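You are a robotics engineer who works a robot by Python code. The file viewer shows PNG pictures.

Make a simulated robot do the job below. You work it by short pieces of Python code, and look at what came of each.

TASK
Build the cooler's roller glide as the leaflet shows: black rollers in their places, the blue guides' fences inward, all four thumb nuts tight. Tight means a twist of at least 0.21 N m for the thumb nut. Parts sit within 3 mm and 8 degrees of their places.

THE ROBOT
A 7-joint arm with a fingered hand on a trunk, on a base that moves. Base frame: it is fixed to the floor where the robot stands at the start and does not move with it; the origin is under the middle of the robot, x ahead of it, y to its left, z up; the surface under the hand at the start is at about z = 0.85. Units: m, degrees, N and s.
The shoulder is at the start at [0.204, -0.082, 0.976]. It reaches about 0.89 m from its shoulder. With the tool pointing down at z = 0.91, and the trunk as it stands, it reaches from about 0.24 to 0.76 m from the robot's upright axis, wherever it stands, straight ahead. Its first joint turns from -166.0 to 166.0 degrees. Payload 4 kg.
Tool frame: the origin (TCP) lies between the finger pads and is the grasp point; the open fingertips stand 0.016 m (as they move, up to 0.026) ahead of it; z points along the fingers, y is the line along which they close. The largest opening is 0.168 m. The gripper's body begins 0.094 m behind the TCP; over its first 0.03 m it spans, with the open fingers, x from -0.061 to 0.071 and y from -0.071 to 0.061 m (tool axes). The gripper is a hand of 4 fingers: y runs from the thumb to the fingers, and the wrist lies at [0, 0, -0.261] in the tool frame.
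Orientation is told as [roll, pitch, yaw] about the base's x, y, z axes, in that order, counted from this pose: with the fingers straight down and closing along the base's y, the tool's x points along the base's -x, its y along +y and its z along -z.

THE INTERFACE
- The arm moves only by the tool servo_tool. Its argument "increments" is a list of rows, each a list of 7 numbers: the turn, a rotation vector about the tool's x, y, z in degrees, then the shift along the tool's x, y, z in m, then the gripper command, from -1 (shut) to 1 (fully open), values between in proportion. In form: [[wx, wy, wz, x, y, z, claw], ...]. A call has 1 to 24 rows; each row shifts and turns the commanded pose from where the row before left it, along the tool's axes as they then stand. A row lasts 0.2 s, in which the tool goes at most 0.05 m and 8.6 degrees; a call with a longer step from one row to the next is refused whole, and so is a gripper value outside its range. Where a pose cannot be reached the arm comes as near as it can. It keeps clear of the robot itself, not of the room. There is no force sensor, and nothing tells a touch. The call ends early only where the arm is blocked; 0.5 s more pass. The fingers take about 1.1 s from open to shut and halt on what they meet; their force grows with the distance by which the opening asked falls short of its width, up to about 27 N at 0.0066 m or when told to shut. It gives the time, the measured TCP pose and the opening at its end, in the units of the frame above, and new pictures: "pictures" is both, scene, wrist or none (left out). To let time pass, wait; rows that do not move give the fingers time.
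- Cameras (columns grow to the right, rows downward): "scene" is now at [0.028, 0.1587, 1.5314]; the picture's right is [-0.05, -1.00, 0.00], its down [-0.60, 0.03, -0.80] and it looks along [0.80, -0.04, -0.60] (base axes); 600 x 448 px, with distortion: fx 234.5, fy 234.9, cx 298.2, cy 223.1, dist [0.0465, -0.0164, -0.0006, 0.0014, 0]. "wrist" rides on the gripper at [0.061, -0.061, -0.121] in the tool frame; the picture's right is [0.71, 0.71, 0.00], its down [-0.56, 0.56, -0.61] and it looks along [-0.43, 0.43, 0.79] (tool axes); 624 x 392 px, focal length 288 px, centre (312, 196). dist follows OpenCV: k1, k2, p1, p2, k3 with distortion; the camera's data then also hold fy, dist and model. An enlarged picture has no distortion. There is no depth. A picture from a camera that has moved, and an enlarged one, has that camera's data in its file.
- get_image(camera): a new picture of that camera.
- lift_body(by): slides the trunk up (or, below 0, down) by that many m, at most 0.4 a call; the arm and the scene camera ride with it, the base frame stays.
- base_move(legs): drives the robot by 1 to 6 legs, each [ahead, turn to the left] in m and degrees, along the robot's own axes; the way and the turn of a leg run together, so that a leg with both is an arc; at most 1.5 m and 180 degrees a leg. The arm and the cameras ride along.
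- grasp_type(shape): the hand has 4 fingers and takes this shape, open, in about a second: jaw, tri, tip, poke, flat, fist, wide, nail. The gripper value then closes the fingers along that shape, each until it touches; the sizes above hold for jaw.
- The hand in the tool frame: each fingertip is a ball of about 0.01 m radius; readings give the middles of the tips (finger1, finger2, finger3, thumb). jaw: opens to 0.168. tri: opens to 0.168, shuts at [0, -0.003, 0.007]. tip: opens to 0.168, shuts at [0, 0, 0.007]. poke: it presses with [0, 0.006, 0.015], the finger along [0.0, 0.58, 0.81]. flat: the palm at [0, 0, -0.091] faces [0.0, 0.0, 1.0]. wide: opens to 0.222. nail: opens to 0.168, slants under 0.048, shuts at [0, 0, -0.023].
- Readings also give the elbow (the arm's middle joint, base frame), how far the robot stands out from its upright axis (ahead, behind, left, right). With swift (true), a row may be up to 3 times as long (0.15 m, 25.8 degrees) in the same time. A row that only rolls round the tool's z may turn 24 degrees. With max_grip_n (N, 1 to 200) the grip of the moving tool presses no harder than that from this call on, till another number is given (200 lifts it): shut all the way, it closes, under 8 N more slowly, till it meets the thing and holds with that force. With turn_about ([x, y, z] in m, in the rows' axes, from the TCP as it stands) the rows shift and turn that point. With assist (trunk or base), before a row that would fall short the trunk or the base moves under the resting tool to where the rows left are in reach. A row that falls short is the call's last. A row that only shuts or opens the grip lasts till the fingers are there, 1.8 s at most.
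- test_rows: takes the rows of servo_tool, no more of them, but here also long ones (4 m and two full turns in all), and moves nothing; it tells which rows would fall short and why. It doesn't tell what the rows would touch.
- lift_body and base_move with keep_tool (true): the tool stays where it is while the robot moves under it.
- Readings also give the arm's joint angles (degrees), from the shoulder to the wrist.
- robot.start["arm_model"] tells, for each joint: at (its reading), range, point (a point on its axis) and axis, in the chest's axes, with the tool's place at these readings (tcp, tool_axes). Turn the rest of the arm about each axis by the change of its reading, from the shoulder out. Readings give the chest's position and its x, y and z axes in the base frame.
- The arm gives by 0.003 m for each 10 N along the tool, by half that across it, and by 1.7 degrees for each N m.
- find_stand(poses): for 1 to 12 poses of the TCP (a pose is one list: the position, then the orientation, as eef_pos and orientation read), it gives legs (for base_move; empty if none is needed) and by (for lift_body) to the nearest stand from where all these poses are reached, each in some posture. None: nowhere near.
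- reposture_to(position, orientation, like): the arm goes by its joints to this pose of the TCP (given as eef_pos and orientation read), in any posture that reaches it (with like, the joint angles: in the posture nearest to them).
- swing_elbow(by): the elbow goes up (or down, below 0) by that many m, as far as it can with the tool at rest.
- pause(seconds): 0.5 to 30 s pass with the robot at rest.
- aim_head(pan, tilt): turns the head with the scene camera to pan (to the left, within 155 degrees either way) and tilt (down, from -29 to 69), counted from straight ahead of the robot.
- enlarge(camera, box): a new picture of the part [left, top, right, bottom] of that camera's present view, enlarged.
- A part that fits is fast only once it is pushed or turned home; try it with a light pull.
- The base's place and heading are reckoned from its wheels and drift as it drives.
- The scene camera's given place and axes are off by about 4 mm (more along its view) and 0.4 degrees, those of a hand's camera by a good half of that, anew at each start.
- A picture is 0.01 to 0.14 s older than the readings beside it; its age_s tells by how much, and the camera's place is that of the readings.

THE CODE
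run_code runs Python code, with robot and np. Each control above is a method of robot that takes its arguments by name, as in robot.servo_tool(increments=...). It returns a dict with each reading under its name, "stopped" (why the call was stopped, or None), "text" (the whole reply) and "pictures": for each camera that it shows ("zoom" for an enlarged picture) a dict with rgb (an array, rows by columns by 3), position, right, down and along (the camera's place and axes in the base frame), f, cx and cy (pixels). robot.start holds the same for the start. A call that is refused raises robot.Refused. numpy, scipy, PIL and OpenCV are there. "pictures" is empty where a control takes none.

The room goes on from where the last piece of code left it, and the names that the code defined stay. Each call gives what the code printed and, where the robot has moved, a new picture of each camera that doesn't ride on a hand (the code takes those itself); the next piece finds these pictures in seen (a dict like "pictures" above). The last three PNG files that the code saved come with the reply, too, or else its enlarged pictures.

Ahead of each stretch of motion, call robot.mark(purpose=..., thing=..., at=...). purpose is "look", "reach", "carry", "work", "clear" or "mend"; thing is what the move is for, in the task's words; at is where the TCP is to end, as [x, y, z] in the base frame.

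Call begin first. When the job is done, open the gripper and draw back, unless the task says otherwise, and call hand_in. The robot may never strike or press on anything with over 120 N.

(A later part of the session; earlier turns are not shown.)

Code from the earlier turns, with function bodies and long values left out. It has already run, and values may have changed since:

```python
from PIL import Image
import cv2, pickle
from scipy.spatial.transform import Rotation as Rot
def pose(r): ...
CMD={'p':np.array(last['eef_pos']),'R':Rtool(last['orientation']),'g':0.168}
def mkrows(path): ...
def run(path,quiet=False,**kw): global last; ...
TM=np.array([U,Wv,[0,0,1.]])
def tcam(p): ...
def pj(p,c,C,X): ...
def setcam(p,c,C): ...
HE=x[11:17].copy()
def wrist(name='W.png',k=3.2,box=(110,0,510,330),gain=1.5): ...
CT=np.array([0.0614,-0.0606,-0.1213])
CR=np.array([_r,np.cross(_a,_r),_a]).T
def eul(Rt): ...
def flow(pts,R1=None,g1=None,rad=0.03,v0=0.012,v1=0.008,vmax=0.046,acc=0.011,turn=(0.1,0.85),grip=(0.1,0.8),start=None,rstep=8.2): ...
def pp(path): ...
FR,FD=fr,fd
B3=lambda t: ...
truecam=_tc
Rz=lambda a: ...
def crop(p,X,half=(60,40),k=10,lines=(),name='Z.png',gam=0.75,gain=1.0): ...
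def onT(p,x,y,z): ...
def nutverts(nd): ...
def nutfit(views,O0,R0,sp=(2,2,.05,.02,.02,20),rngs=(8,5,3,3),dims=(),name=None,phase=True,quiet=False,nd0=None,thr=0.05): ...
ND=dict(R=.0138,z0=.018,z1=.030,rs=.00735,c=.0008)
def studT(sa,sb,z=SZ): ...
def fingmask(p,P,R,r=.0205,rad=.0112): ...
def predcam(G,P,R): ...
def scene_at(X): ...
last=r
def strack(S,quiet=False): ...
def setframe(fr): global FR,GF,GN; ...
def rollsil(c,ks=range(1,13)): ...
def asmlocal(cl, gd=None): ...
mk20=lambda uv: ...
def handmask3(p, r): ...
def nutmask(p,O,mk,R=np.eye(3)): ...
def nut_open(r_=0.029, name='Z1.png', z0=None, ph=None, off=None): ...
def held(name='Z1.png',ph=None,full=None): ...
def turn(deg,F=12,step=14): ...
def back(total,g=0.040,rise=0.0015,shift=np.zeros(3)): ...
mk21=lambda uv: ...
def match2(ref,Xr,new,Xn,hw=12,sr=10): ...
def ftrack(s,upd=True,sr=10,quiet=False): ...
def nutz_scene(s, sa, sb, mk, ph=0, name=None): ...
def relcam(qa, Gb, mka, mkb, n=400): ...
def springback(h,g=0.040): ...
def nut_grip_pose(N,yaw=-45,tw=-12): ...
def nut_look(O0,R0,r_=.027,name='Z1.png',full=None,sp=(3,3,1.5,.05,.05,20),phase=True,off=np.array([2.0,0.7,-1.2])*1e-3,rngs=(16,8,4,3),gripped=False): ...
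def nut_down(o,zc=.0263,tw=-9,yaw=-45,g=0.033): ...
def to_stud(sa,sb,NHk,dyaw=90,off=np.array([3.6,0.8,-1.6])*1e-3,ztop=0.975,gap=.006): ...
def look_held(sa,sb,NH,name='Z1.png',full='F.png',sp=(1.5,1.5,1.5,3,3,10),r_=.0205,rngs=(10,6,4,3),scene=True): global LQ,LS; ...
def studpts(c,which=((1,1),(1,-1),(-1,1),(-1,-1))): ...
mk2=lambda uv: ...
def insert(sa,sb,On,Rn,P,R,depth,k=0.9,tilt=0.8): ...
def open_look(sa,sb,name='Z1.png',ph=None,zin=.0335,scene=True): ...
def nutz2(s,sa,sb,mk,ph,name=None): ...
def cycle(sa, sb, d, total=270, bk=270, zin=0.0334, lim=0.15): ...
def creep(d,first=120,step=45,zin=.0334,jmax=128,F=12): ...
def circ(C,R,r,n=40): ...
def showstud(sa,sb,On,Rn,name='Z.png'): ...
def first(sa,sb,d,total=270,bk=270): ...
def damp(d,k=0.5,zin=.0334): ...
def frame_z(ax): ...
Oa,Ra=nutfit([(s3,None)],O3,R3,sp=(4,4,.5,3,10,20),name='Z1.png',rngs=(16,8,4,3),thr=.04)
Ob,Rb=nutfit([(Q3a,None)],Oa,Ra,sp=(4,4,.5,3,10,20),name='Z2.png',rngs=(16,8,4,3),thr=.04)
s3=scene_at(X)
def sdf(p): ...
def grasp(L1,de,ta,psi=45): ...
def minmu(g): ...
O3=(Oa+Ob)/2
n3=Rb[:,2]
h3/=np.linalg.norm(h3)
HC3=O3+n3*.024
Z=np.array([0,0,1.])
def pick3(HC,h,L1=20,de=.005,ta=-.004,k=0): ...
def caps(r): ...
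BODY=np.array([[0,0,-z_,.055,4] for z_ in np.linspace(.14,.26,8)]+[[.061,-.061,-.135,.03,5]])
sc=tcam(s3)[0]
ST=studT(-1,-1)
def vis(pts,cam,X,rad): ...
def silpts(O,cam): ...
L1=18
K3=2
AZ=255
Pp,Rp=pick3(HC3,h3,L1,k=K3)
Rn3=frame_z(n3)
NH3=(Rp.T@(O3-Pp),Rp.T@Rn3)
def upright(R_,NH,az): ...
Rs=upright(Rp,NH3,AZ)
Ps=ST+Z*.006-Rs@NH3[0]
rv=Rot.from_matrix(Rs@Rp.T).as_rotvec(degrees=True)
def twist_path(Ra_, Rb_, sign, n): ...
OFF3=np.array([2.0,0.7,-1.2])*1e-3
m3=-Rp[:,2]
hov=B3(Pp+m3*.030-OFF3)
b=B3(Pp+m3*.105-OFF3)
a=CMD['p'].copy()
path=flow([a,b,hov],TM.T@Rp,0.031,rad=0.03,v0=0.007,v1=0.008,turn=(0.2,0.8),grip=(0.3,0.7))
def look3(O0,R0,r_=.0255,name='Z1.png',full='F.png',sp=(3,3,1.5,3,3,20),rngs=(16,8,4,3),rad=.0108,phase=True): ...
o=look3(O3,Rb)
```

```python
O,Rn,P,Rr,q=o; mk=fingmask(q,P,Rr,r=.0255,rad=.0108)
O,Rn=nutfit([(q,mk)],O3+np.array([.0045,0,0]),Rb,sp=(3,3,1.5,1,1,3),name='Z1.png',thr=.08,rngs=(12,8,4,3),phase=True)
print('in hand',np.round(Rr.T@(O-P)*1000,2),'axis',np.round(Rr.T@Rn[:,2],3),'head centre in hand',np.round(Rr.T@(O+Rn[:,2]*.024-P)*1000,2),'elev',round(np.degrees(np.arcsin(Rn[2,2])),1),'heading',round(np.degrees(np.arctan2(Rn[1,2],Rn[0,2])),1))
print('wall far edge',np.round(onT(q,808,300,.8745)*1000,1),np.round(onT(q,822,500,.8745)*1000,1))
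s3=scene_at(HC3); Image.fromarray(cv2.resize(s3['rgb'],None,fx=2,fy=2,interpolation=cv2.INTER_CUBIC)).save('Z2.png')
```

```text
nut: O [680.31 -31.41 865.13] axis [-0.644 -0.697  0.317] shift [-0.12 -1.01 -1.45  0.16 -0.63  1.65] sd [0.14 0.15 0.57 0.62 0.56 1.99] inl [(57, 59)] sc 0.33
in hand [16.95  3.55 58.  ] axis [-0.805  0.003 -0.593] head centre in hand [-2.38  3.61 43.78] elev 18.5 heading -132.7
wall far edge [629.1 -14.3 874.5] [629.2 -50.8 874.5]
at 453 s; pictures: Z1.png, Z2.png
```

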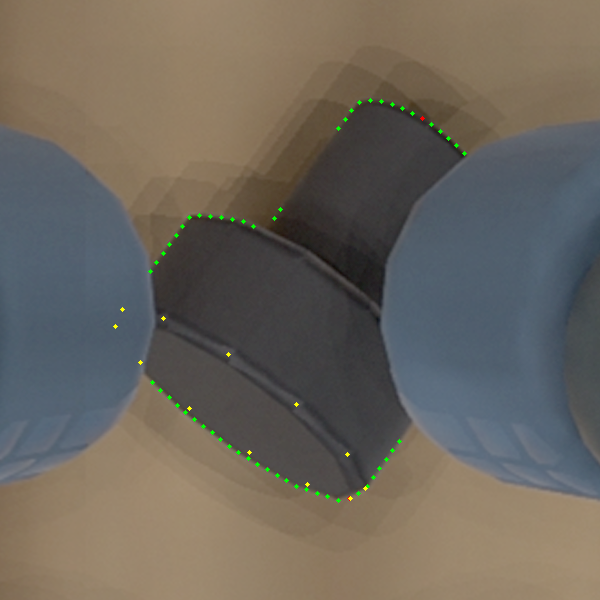

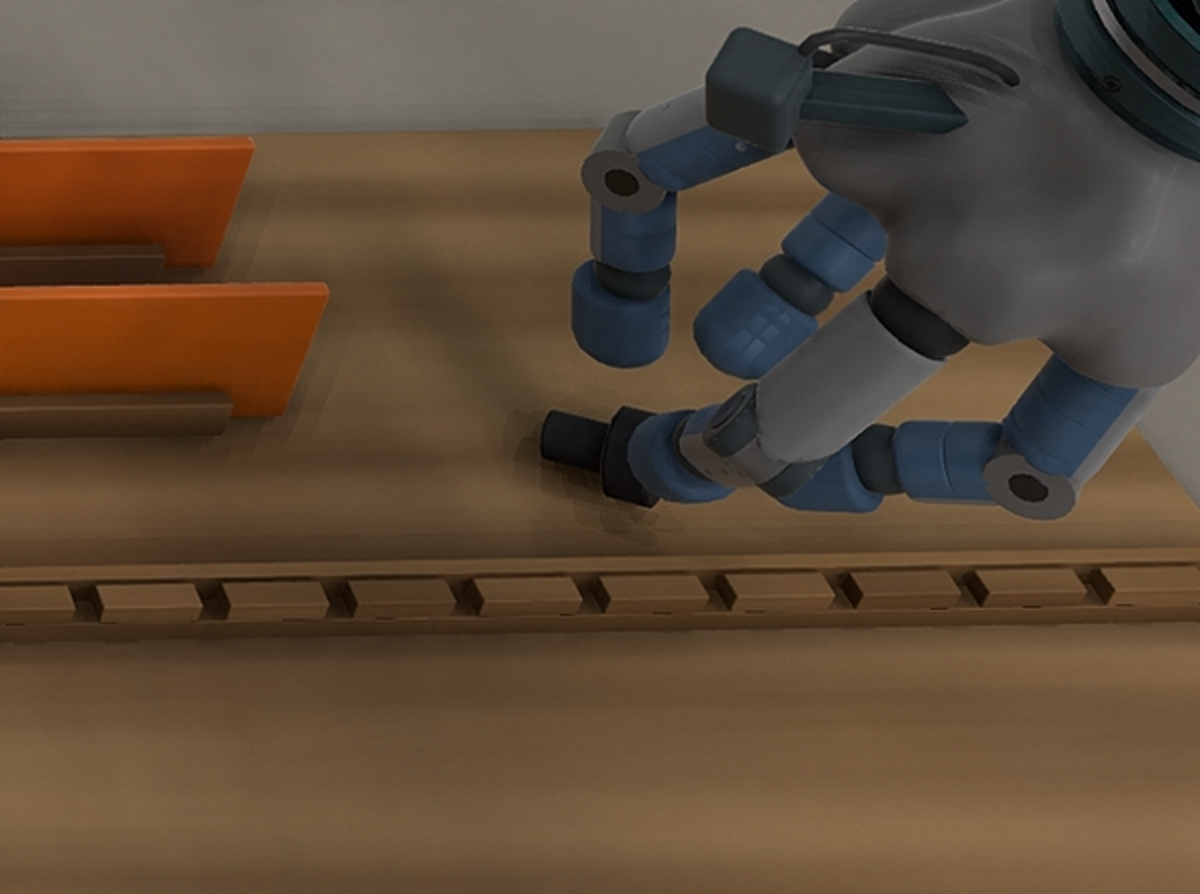

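```python
hc=Rr.T@(O+Rn[:,2]*.024-P); want=np.array([-.004,0,.0122]); dl=Rr@(hc-want); dl[0]-=.0007; print(dl*1000)
al=(dl@m3)*m3; lat=dl-al; p0=CMD['p'].copy()
path=[(p0+B3(lat*min(1,k*.5)+al*f_),CMD['R'],0.031) for k,f_ in enumerate((.08,.25,.48,.7,.86,.95,1),1)]
r=run(path)
o2=look3(O,Rn,sp=(2,2,1.5,1,1,3),rngs=(10,6,4,3),phase=False)
```

```text
[  9.6985   5.6972 -29.5317]
t 454.6 uwz [658.5 -49.4 888.1] rot(u,w,z) [  13.28  -12.41 -131.4 ] err mm [-3.6 -0.6  1.3] deg [-0.12 -0.28 -0.28] open 0.031 stop None
   q [64.0, -24.7, 32.7, 90.6, -29.5, 51.2, 28.7] tips [[0.0244, 0.0003, 0.0055], [0.0003, 0.025, 0.0073], [-0.0256, -0.0001, 0.0059], [0.0009, -0.0245, 0.0073]] chest z 1.0563
nut: O [681.06 -31.26 864.65] axis [-0.645 -0.697  0.314] shift [ 0.74  0.15 -0.48  0.02 -0.17  0.05] sd [0.11 0.2  0.57 0.47 0.43 2.07] inl [(68, 78)] sc 0.66
in hand [16.12  0.85 27.29] axis [-0.805  0.004 -0.594] head centre in hand [-3.19  0.93 13.03] elev 18.3 heading -132.8
at 455 s; pictures: scene, F.png, Z1.png
```

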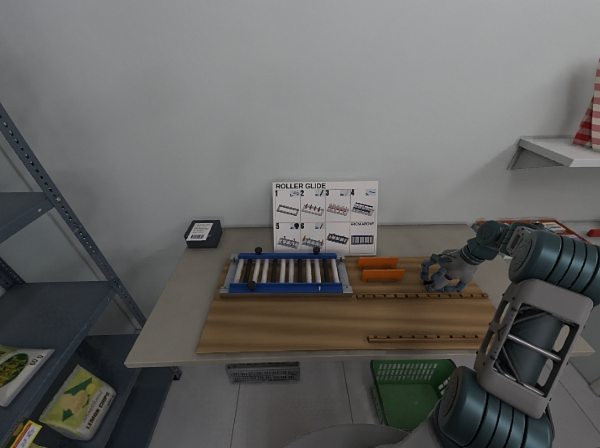

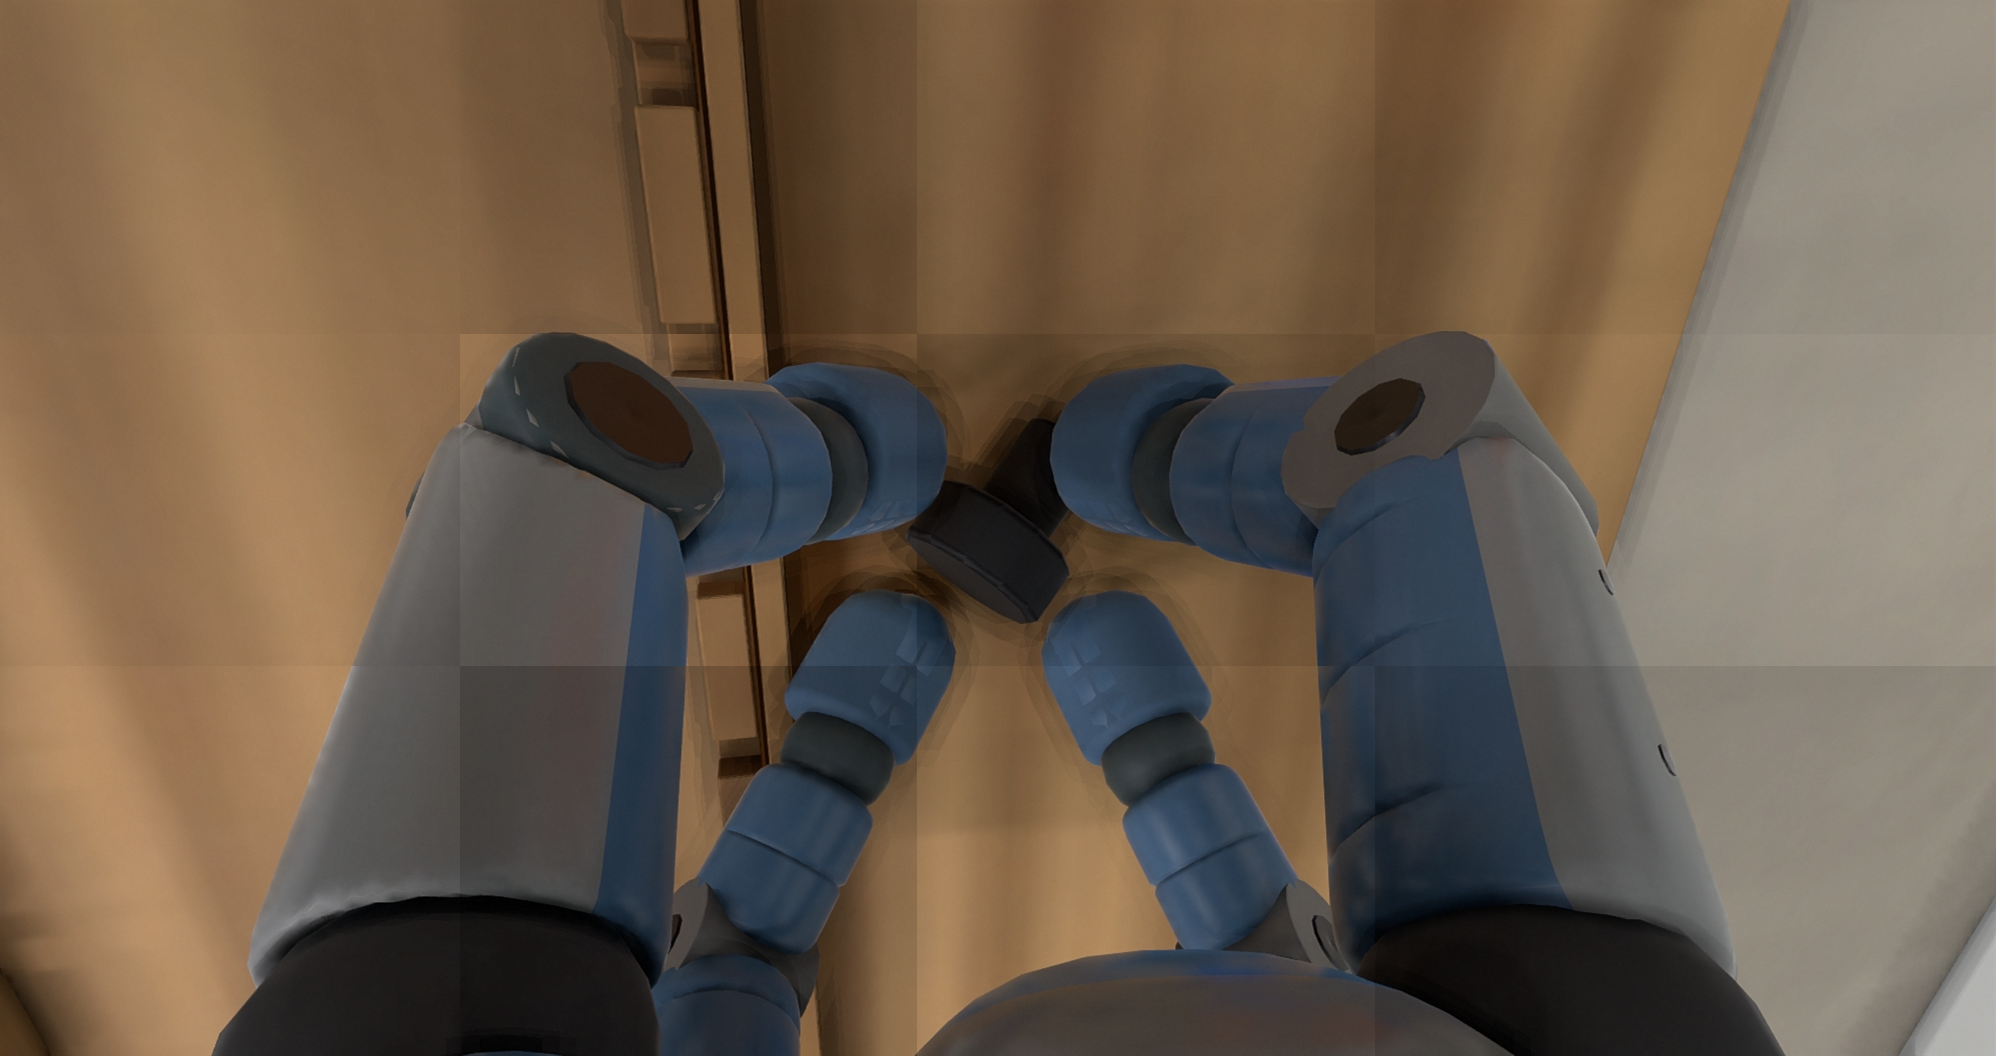

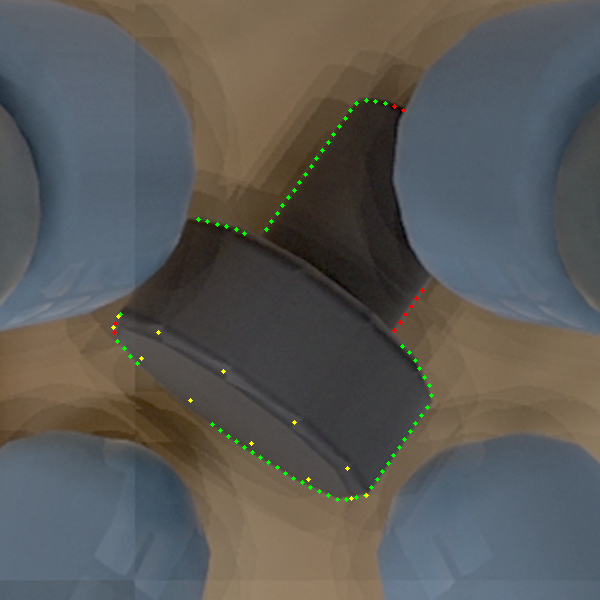

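```python
p1=CMD['p']+CMD['R']@np.array([.0007,.0007,.0013])
r=run([(p1,CMD['R'],0.031),(p1,CMD['R'],0.026),(p1,CMD['R'],0.020),(p1,CMD['R'],0.020)],max_grip_n=12)
o3=look3(o2[0],o2[1],r_=.0205,rad=.0100,sp=(2,2,1.5,3,3,3),rngs=(10,6,4,3),phase=False)
```

```text
t 456.3 uwz [659.5 -47.6 886.1] rot(u,w,z) [  13.28  -12.41 -131.4 ] err mm [-3.9  0.8  0.3] deg [-0.12 -0.28 -0.28] open 0.0248 stop None
   q [63.9, -24.7, 32.8, 90.7, -29.3, 50.9, 28.8] tips [[0.0149, 0.0003, 0.0045], [0.0002, 0.0185, 0.0062], [-0.0148, 0.0006, 0.0032], [0.0006, -0.0183, 0.0054]] chest z 1.0563
nut: O [681.35 -31.53 865.05] axis [-0.646 -0.69   0.326] shift [ 0.29 -0.27  0.4  -1.18 -0.2  -0.26] sd [0.21 0.3  0.88 1.83 1.33 2.64] inl [(28, 35)] sc 0.89
in hand [15.55  0.56 25.6 ] axis [-0.797 -0.002 -0.604] head centre in hand [-3.58  0.52 11.1 ] elev 19.1 heading -133.1
at 456 s; pictures: scene, F.png, Z1.png
```

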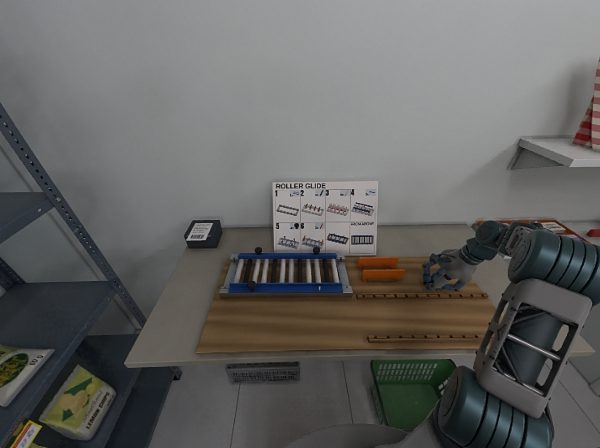

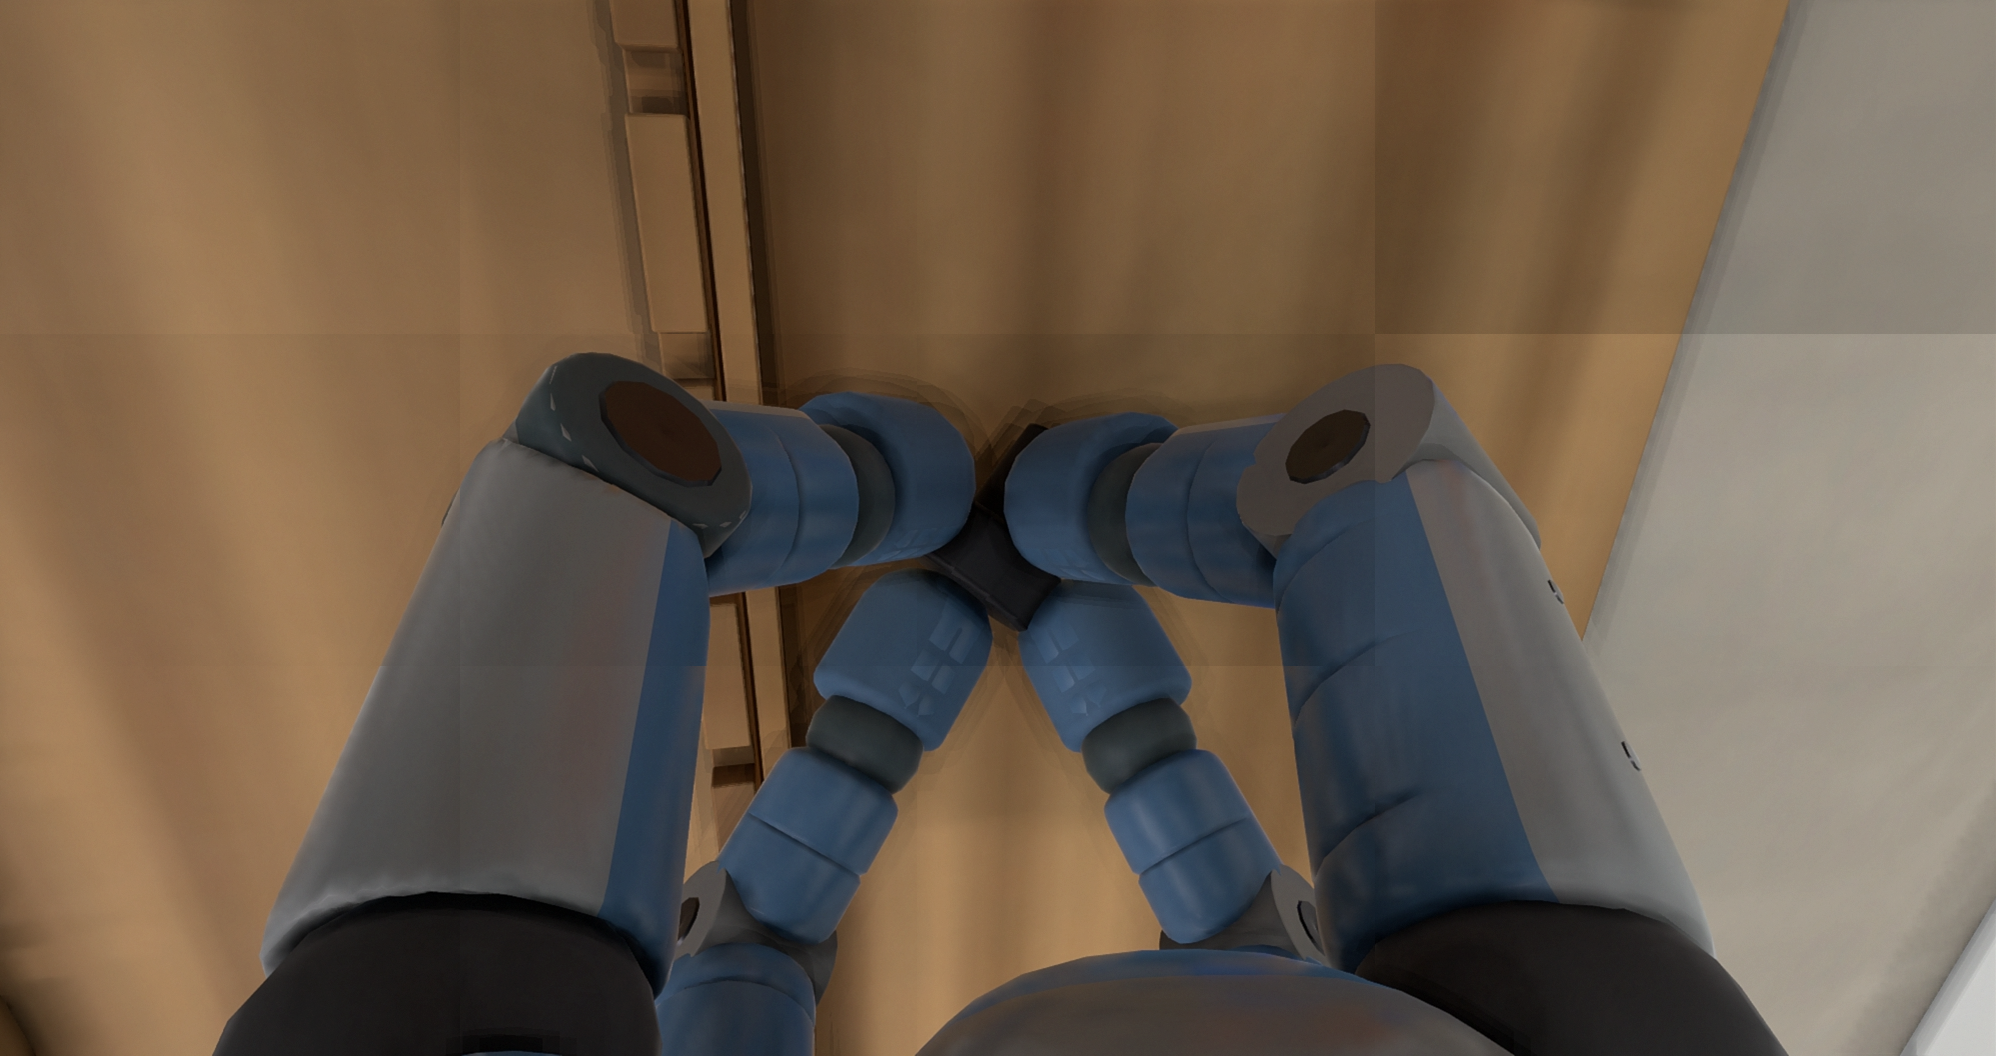

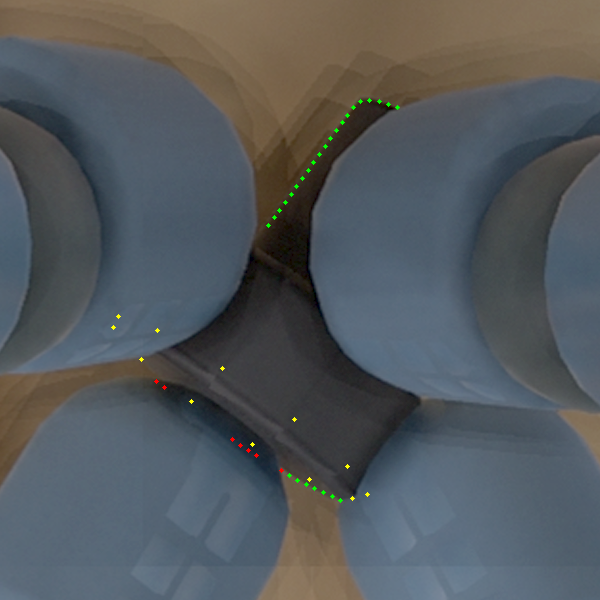

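```python
def tipmask(p,P,R,tips,rad=.0103):
    c,C=tcam(p); cs=[]
    for tp in tips:
        tp=np.array(tp); d=tp[:2]/np.linalg.norm(tp[:2]); r=np.linalg.norm(tp[:2])+.0008
        hub=np.array([.049+(r-.0115)*.77,-.041]); chain=[(np.array([r,.0062]),rad),(hub,.0145),(np.array([.040+(r-.0115)*.1,-.098]),.0150)]
        for (A,ra),(B,rb) in zip(chain[:-1],chain[1:]):
            for t in np.linspace(0,1,14):
                q=A+(B-A)*t; X=P+R@np.array([d[0]*q[0],d[1]*q[0],q[1]]); z=(X-c)@C[:,2]
                if z>.06: cs.append((pj(p,c,C,X),p['f']*(ra+(rb-ra)*t)/z))
    return lambda uv: np.all([np.linalg.norm(uv-a,axis=1)>b for a,b in cs],axis=0)
s4=scene_at(HC3); Image.fromarray(cv2.resize(s4['rgb'][120:330,200:460],None,fx=5,fy=5,interpolation=cv2.INTER_CUBIC)).save('Z2.png')
Image.fromarray(cv2.resize(s3['rgb'][120:330,200:460],None,fx=5,fy=5,interpolation=cv2.INTER_CUBIC)).save('Z3.png')
print(last['fingertips'])
```

```text
[[0.0149, 0.0003, 0.0045], [0.0002, 0.0185, 0.0062], [-0.0148, 0.0006, 0.0032], [0.0006, -0.0183, 0.0054]]
at 456 s; pictures: Z2.png, Z3.png
```

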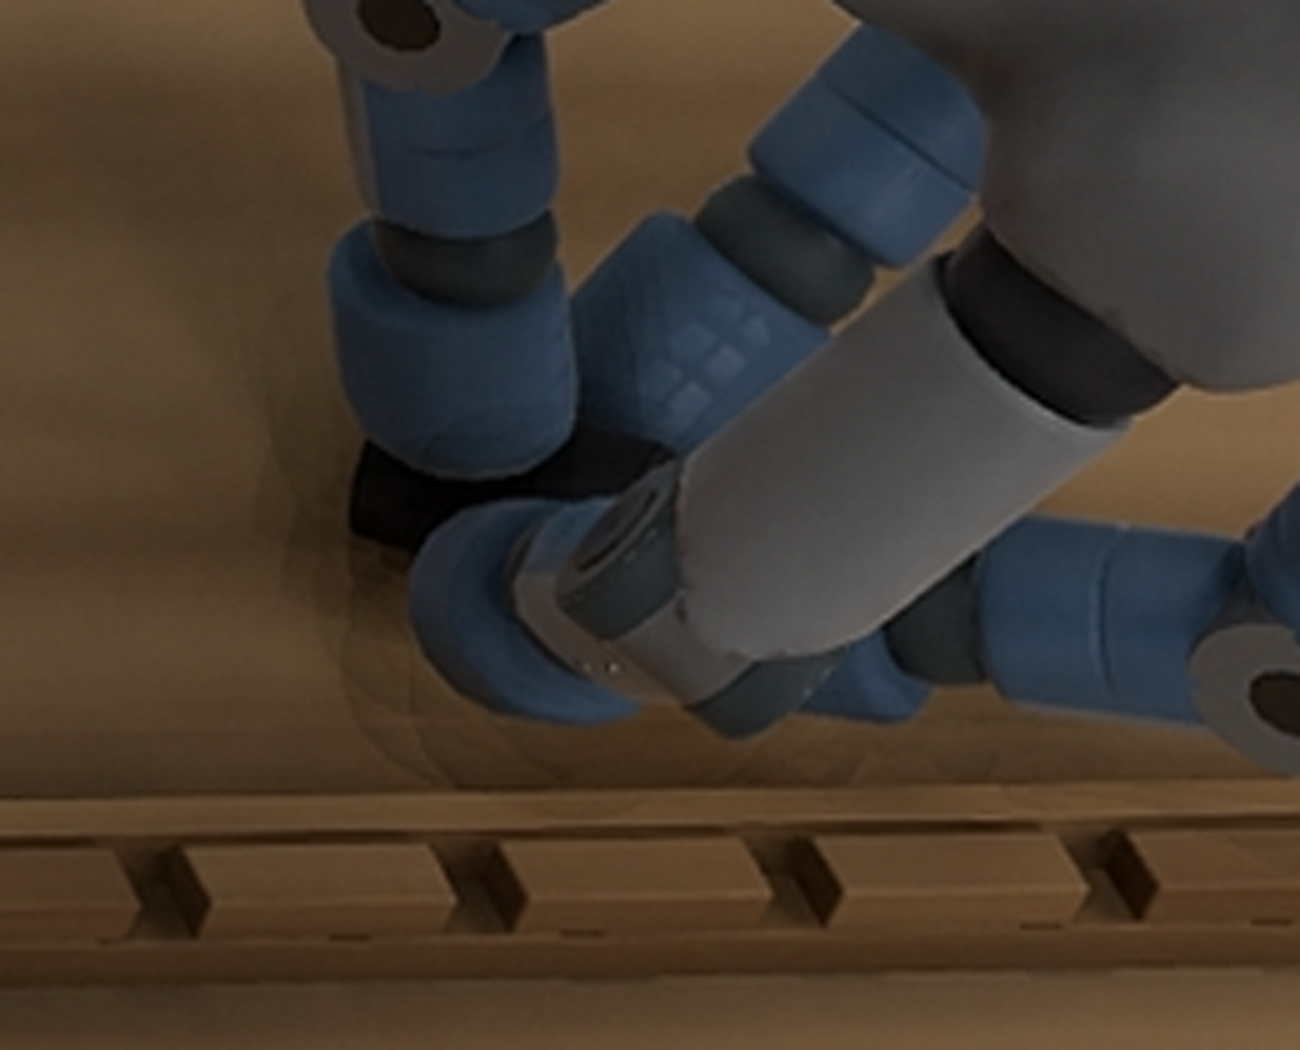

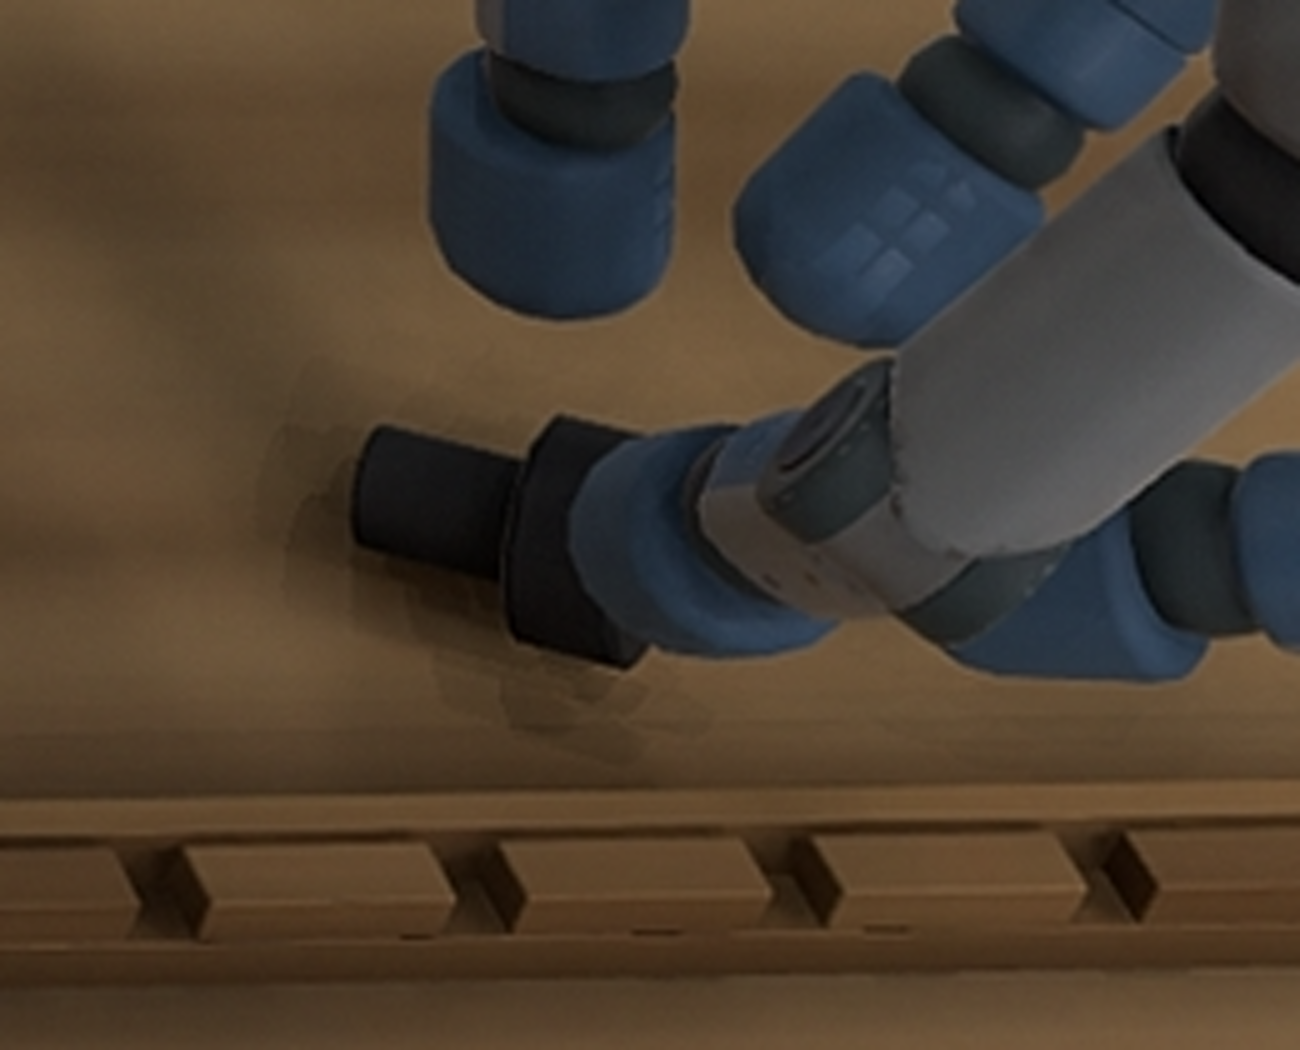

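```python
robot.mark(purpose='carry',thing='toppled thumb nut',at=[float(x) for x in B3(Ps-Z*.012)])
p0=CMD['p'].copy()
r=run([(p0+[0,0,z_],CMD['R'],0.020) for z_ in (.002,.007,.015,.025,.034,.040)],max_grip_n=12)
Pn=TM@CMD['p']+OFF3; 
o4=look3(o3[0]+Z*.04,o3[1],r_=.0205,rad=.0100,sp=(2,2,1.5,3,3,3),rngs=(10,6,4,3),phase=False,full=None)
s5=scene_at(HC3+Z*.04); Image.fromarray(cv2.resize(s5['rgb'][120:330,200:460],None,fx=5,fy=5,interpolation=cv2.INTER_CUBIC)).save('Z2.png')
```

```text
t 458.0 uwz [659.3 -47.7 926.2] rot(u,w,z) [  13.28  -12.41 -131.4 ] err mm [-4.1  0.8  0.4] deg [-0.12 -0.28 -0.28] open 0.0248 stop None
   q [62.6, -22.1, 29.7, 87.3, -34.4, 56.8, 33.6] tips [[0.0146, -0.0003, 0.0039], [0.0002, 0.0185, 0.0044], [-0.0148, 0.0006, 0.0032], [-0.0005, -0.0182, 0.0044]] chest z 1.0563
nut: O [681.91 -31.44 905.46] axis [-0.669 -0.696  0.26 ] shift [ 0.56  0.09  0.41  1.18 -4.51  0.53] sd [0.21 0.29 0.88 1.72 1.33 2.77] inl [(29, 39)] sc 0.92
in hand [16.1   0.91 25.35] axis [-0.837 -0.015 -0.548] head centre in hand [-3.98  0.55 12.21] elev 15.1 heading -133.8
at 458 s; pictures: scene, Z1.png, Z2.png
```

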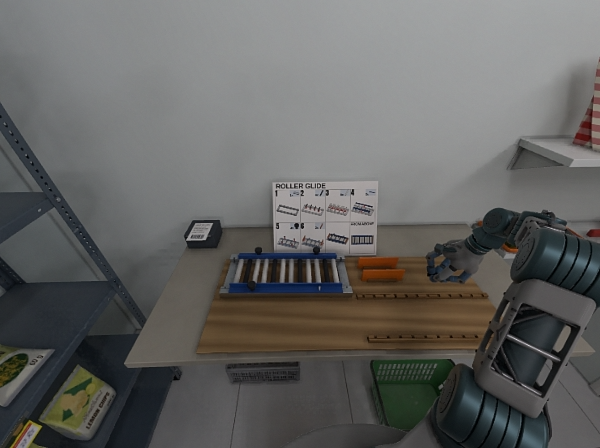

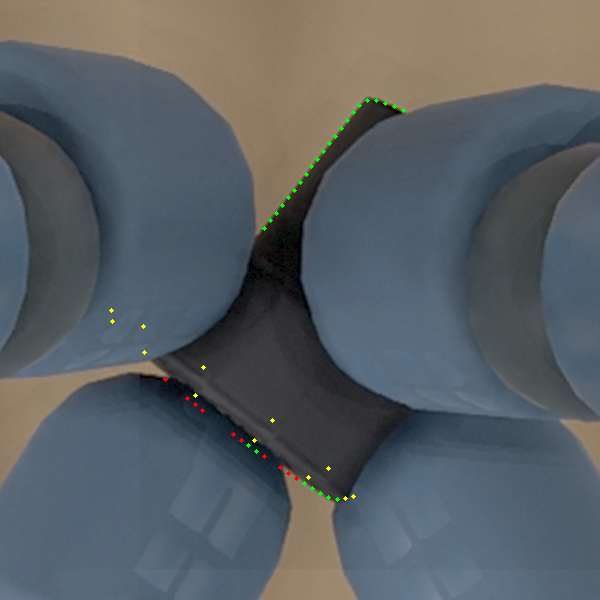

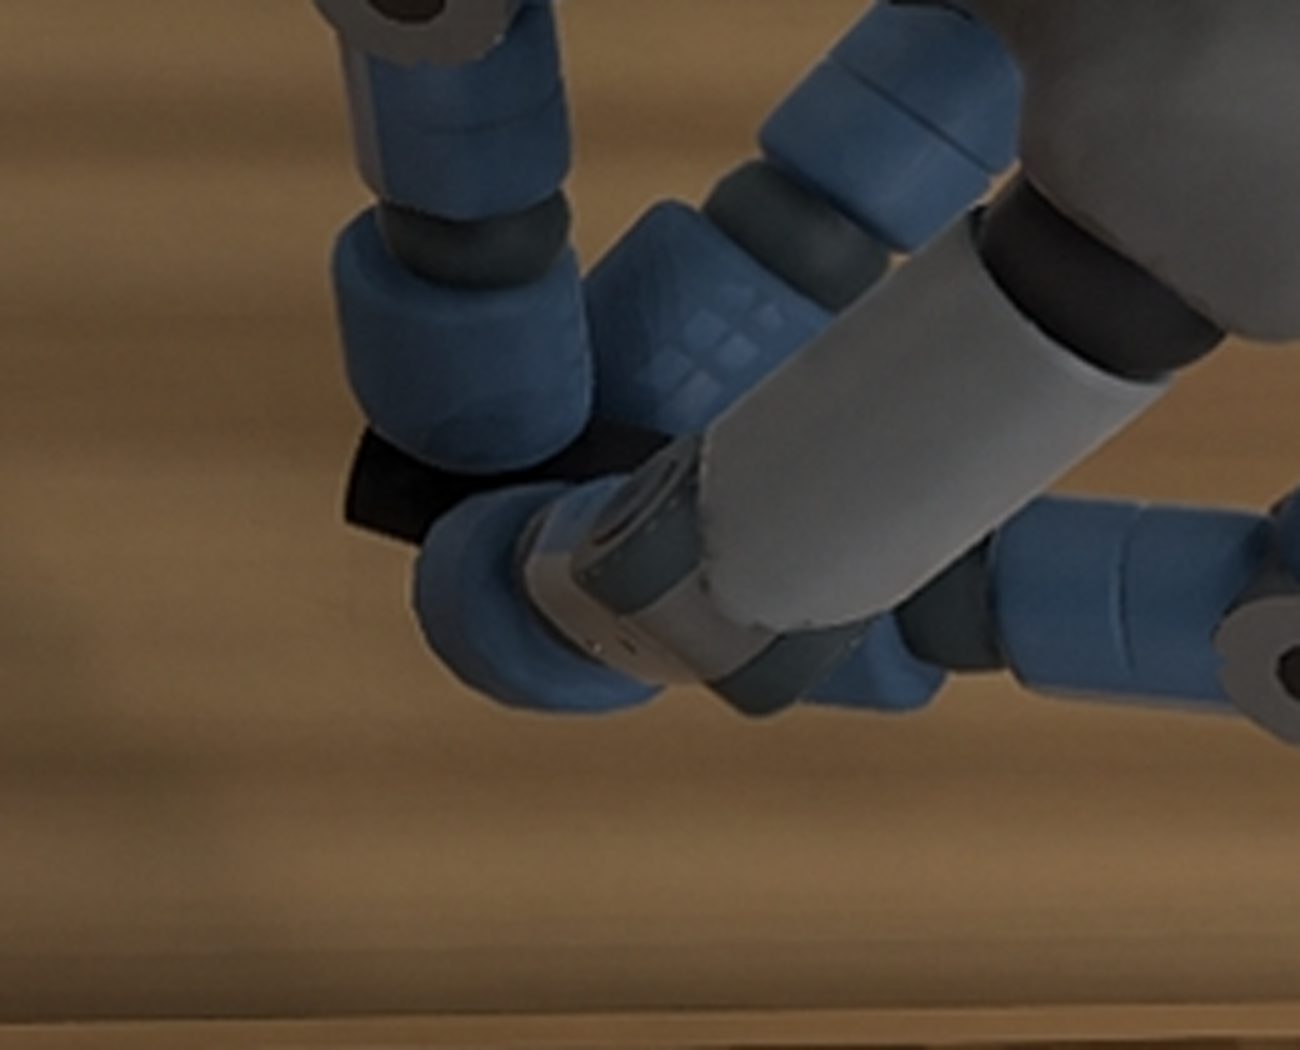

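```python
zz=robot.enlarge(camera='wrist',box=[260,115,364,205])['pictures']['zoom']; print(zz['rgb'].shape,zz['f'],zz['cx'],zz['cy'])
Image.fromarray((255*(cv2.resize(zz['rgb'],None,fx=2.5,fy=2.5,interpolation=cv2.INTER_CUBIC)/255.)**.5).astype(np.uint8)).save('Z1.png')
```

```text
(392, 624, 3) 1252.3 312.0 352.8
at 458 s; pictures: Z1.png
```

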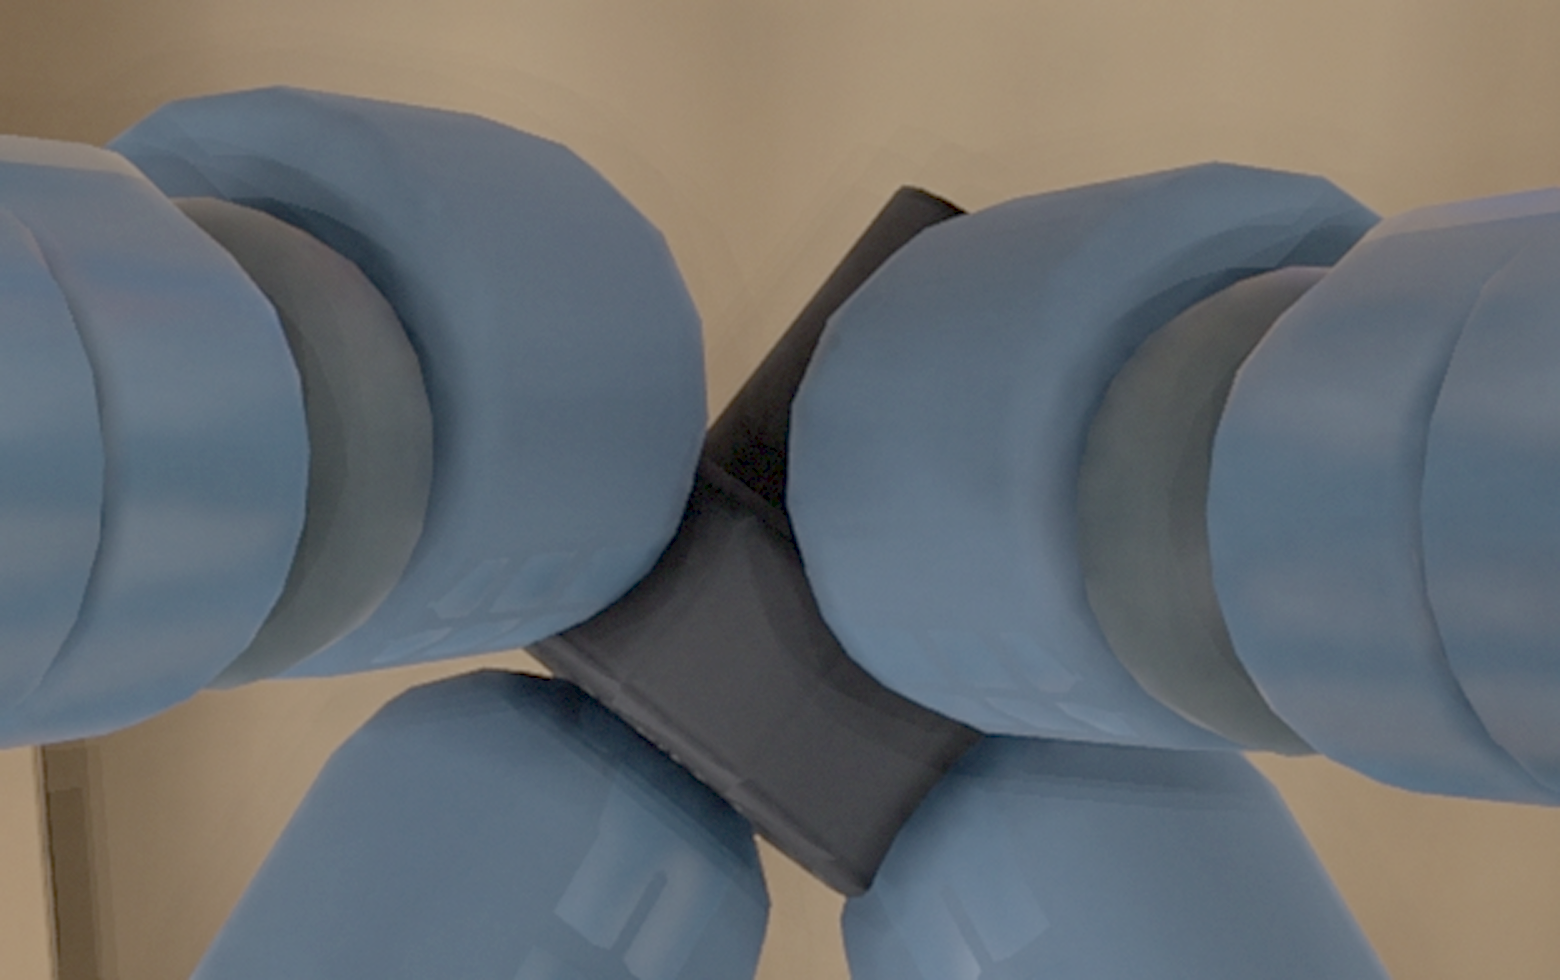

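```python
Cn=CR@Rot.from_rotvec(HE[3:]*1e-3).as_matrix(); cn=CT+CR@HE[:3]*1e-3
def rayH(zz,x,y,k=2.5):
    x=(x+.5)/k-.5; y=(y+.5)/k-.5; d=Cn@np.array([(x-zz['cx'])/zz['f'],(y-zz['cy'])/zz['f'],1]); return d/np.linalg.norm(d)
n=np.cross(rayH(zz,527,650),rayH(zz,848,897)); n/=np.linalg.norm(n); n*=-np.sign(n[2]); print(n,np.degrees(np.arctan2(-n[0],-n[2])))
e=np.cross(rayH(zz,708,428),rayH(zz,900,187)); e/=np.linalg.norm(e); print('stem edge plane',e,'n.e deg',np.degrees(e@n))
def solve3(y0):
    # top centre T: in the top plane, rs from the stem's tangent plane, y given
    sgn=np.sign(e@(np.array([0,0,.012])-cn)); A=np.array([n,e*sgn,[0,1,0]]); 
    T=np.linalg.solve(A,np.array([n@cn,sgn*(e@cn)+.00735+.021*sgn*(e@n),y0+.006*n[1]])); return T
for y0 in (-.001,0,.001):
    T=solve3(y0); print(y0,'head centre',np.round((T-.006*n)*1000,2),'stem end',np.round((T-.03*n)*1000,2))
zq=setcam(zz,cn,Cn)
def wire(O,R):
    V=O+nutverts(ND)@R.T; return [(np.r_[V[i:i+12],V[i:i+1]],(0,255,0)) for i in (0,12,24,36)]+[(V[48:80],(255,255,0)),(V[112:144],(255,255,0))]
T=solve3(0); Rh=frame_z(n)
crop(zq,T-.012*n,half=(130,150),k=4,lines=wire(T-.03*n,Rh),name='Z1.png',gam=.5);
```

```text
[-0.8771  0.0155 -0.48  ] 61.3103822497249
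stem edge plane [ 0.1588  0.9416 -0.297 ] n.e deg 1.0194447990836424
-0.001 head centre [-2.13 -1.    8.26] stem end [18.93 -1.37 19.78]
0 head centre [-3.45  0.   10.72] stem end [17.6  -0.37 22.24]
0.001 head centre [-4.78  1.   13.18] stem end [16.27  0.63 24.7 ]
at 458 s; pictures: Z1.png
```

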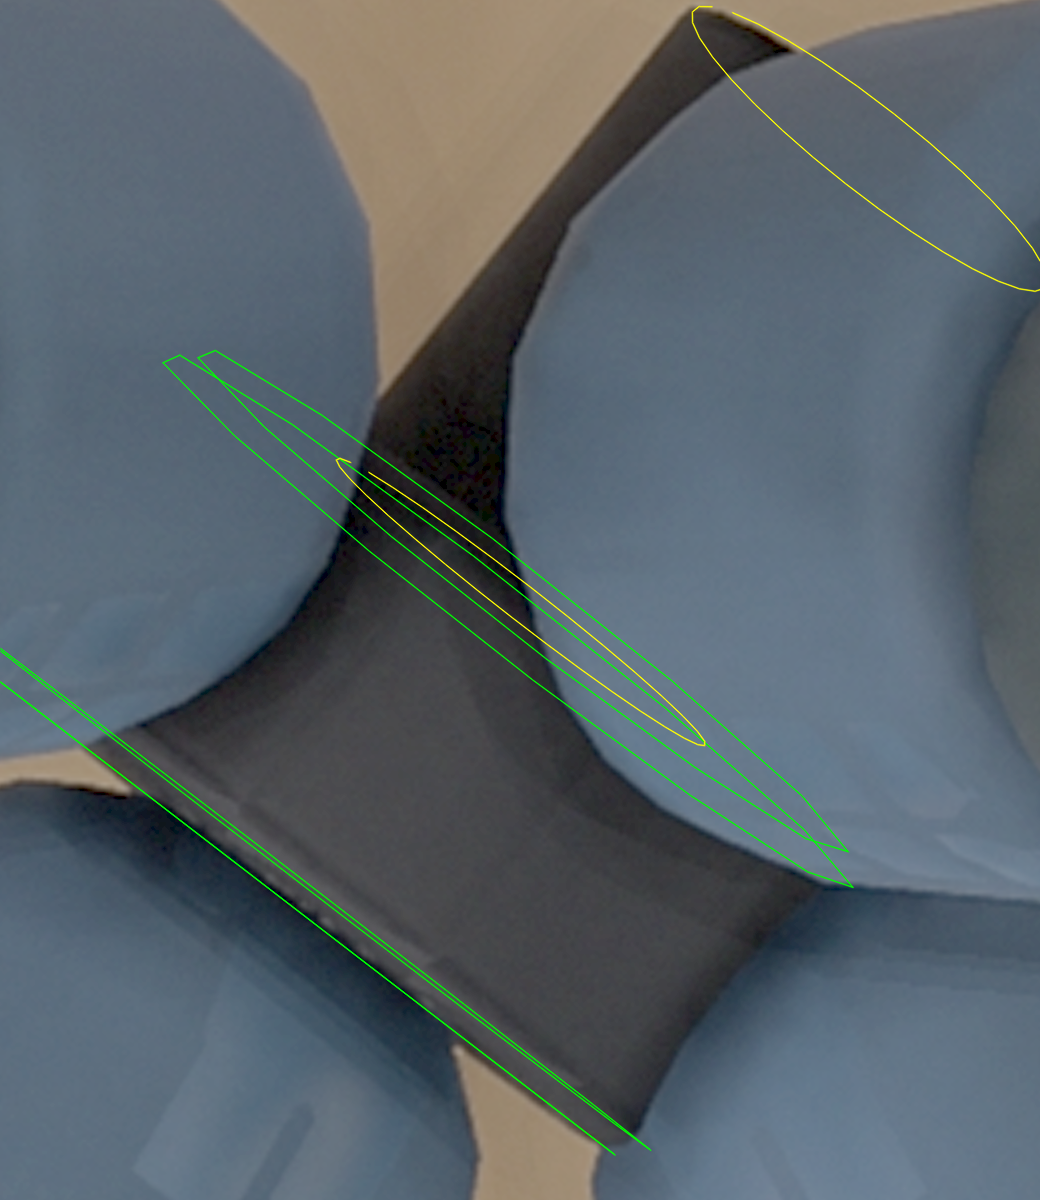

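```python
n=np.array([-0.862,-0.003,-0.507]); n/=np.linalg.norm(n); NH3=(np.array([-3.6,0.2,11.2])*1e-3-.024*n,frame_z(n)); print(NH3[0]*1000)
def caps4(rs):
    out=[]
    for i,(d,r) in enumerate(zip(((1,0),(0,1),(-1,0),(0,-1)),rs)):
        hub=np.array([.049+(r-.0115)*.77,-.041]); chain=[(np.array([r,.0062]),.0103),(np.array([r,.0062])*.75+hub*.25,.0105),(np.array([r,.0062])*.35+hub*.65,.0095),(hub,.0125),(np.array([.040+(r-.0115)*.1,-.098]),.0130)]
        for (A,ra),(B,rb) in zip(chain[:-1],chain[1:]):
            for t in np.linspace(0,1,8):
                q=A+(B-A)*t; out.append([d[0]*q[0],d[1]*q[0],q[1],ra+(rb-ra)*t,i])
    return np.array(out)
def boxd(X,lo,hi): return np.linalg.norm(np.maximum(np.maximum(np.array(lo)-X,X-np.array(hi)),0),axis=1)
FRm=Rz(FR[2]) if abs(FR[2])>0.2 else Rz(np.degrees(FR[2])); print(FR)
def guide_clear(P1,R1,rs):
    cp=caps4(rs); X=(P1+cp[:,:3]@R1.T-ST)@FRm  # about the stud top, frame axes
    fl=boxd(X,[-.0145,-.11,-.05],[.015,.3,-.0146])-cp[:,3]; fe=boxd(X,[.0100,-.09,-.05],[.015,.3,-.0004])-cp[:,3]
    return round(fl.min()*1000,1),round(fe.min()*1000,1)
Rr=TM@pose(last)[1]
def sil_all(O,cam):
    V=O+nutverts(ND); d=cam-O; d/=np.linalg.norm(d); e=np.cross(Z,d); e/=np.linalg.norm(e); g=np.cross(d,e)
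    from scipy.spatial import ConvexHull
    out=[]
    for part in (V[:48],V[48:112]):
        uv=np.c_[(part-O)@e,(part-O)@g]; h=ConvexHull(uv).vertices; out.append(part[h])
    return out
for az in (100,110,120,130,140,225,232,240,247,255,265):
    R1=upright(Rr,NH3,az); O=ST+Z*.006; P1=O-R1@NH3[0]; cp=np.r_[caps4([.0155,.0195,.0155,.0195]),BODY]; X=P1+cp[:,:3]@R1.T; wc=P1+R1@np.array([.061,-.061,-.121])
    f=lambda v:''.join('#' if x else '.' for x in v); Pd=P1-Z*.0105
    print(az,'scene',*[f(vis(p,sc,X,cp[:,3])) for p in sil_all(O,sc)],f(vis(silpts(O,sc)[1],sc,X,cp[:,3])),'cam',np.round((wc-O)*1000),'clear shut',guide_clear(Pd,R1,[.0155,.0195,.0155,.0195]),'open',guide_clear(Pd,R1,[.0245]*4))
```

```text
[17.0869  0.272  23.3674]
[ 0.7205  0.4564 -0.028   0.8866]
100 scene ...###....##.. ................................ ...... cam [-86. 134.  36.] clear shut (np.float64(0.1), np.float64(4.1)) open (np.float64(-5.8), np.float64(3.7))
110 scene ...###....##.. ................................ ...... cam [-108.  117.   36.] clear shut (np.float64(5.4), np.float64(6.2)) open (np.float64(0.0), np.float64(6.8))
120 scene #...##.....##. .........................#...... ...... cam [-126.   96.   36.] clear shut (np.float64(7.7), np.float64(8.2)) open (np.float64(0.9), np.float64(9.1))
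130 scene ....##.....##. .......................###...... ...... cam [-141.   73.   36.] clear shut (np.float64(8.4), np.float64(9.0)) open (np.float64(1.6), np.float64(9.0))
140 scene .#..##.....#.. ...........##.........####...... ....## cam [-152.   47.   36.] clear shut (np.float64(9.0), np.float64(9.2)) open (np.float64(2.0), np.float64(9.0))
225 scene ....##....###. ................................ ...... cam [ -60. -147.   36.] clear shut (np.float64(8.4), np.float64(9.1)) open (np.float64(1.6), np.float64(9.1))
232 scene ..#.##....###. ................................ ...... cam [ -42. -153.   36.] clear shut (np.float64(7.9), np.float64(8.7)) open (np.float64(1.2), np.float64(9.1))
240 scene ....##....#### ................................ ...... cam [ -20. -158.   36.] clear shut (np.float64(7.3), np.float64(7.2)) open (np.float64(0.5), np.float64(8.3))
247 scene .....#....#### ................................ ...... cam [  -1. -159.   36.] clear shut (np.float64(4.8), np.float64(5.7)) open (np.float64(-0.1), np.float64(6.2))
255 scene .....#....#### ####........................#### ..#... cam [  21. -157.   36.] clear shut (np.float64(0.2), np.float64(4.0)) open (np.float64(-5.3), np.float64(3.7))
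265 scene #....#....#### ########.................####### ###..# cam [  48. -151.   36.] clear shut (np.float64(0.1), np.float64(1.4)) open (np.float64(-5.9), np.float64(0.5))
at 458 s; pictures: none, as the robot has not moved
```

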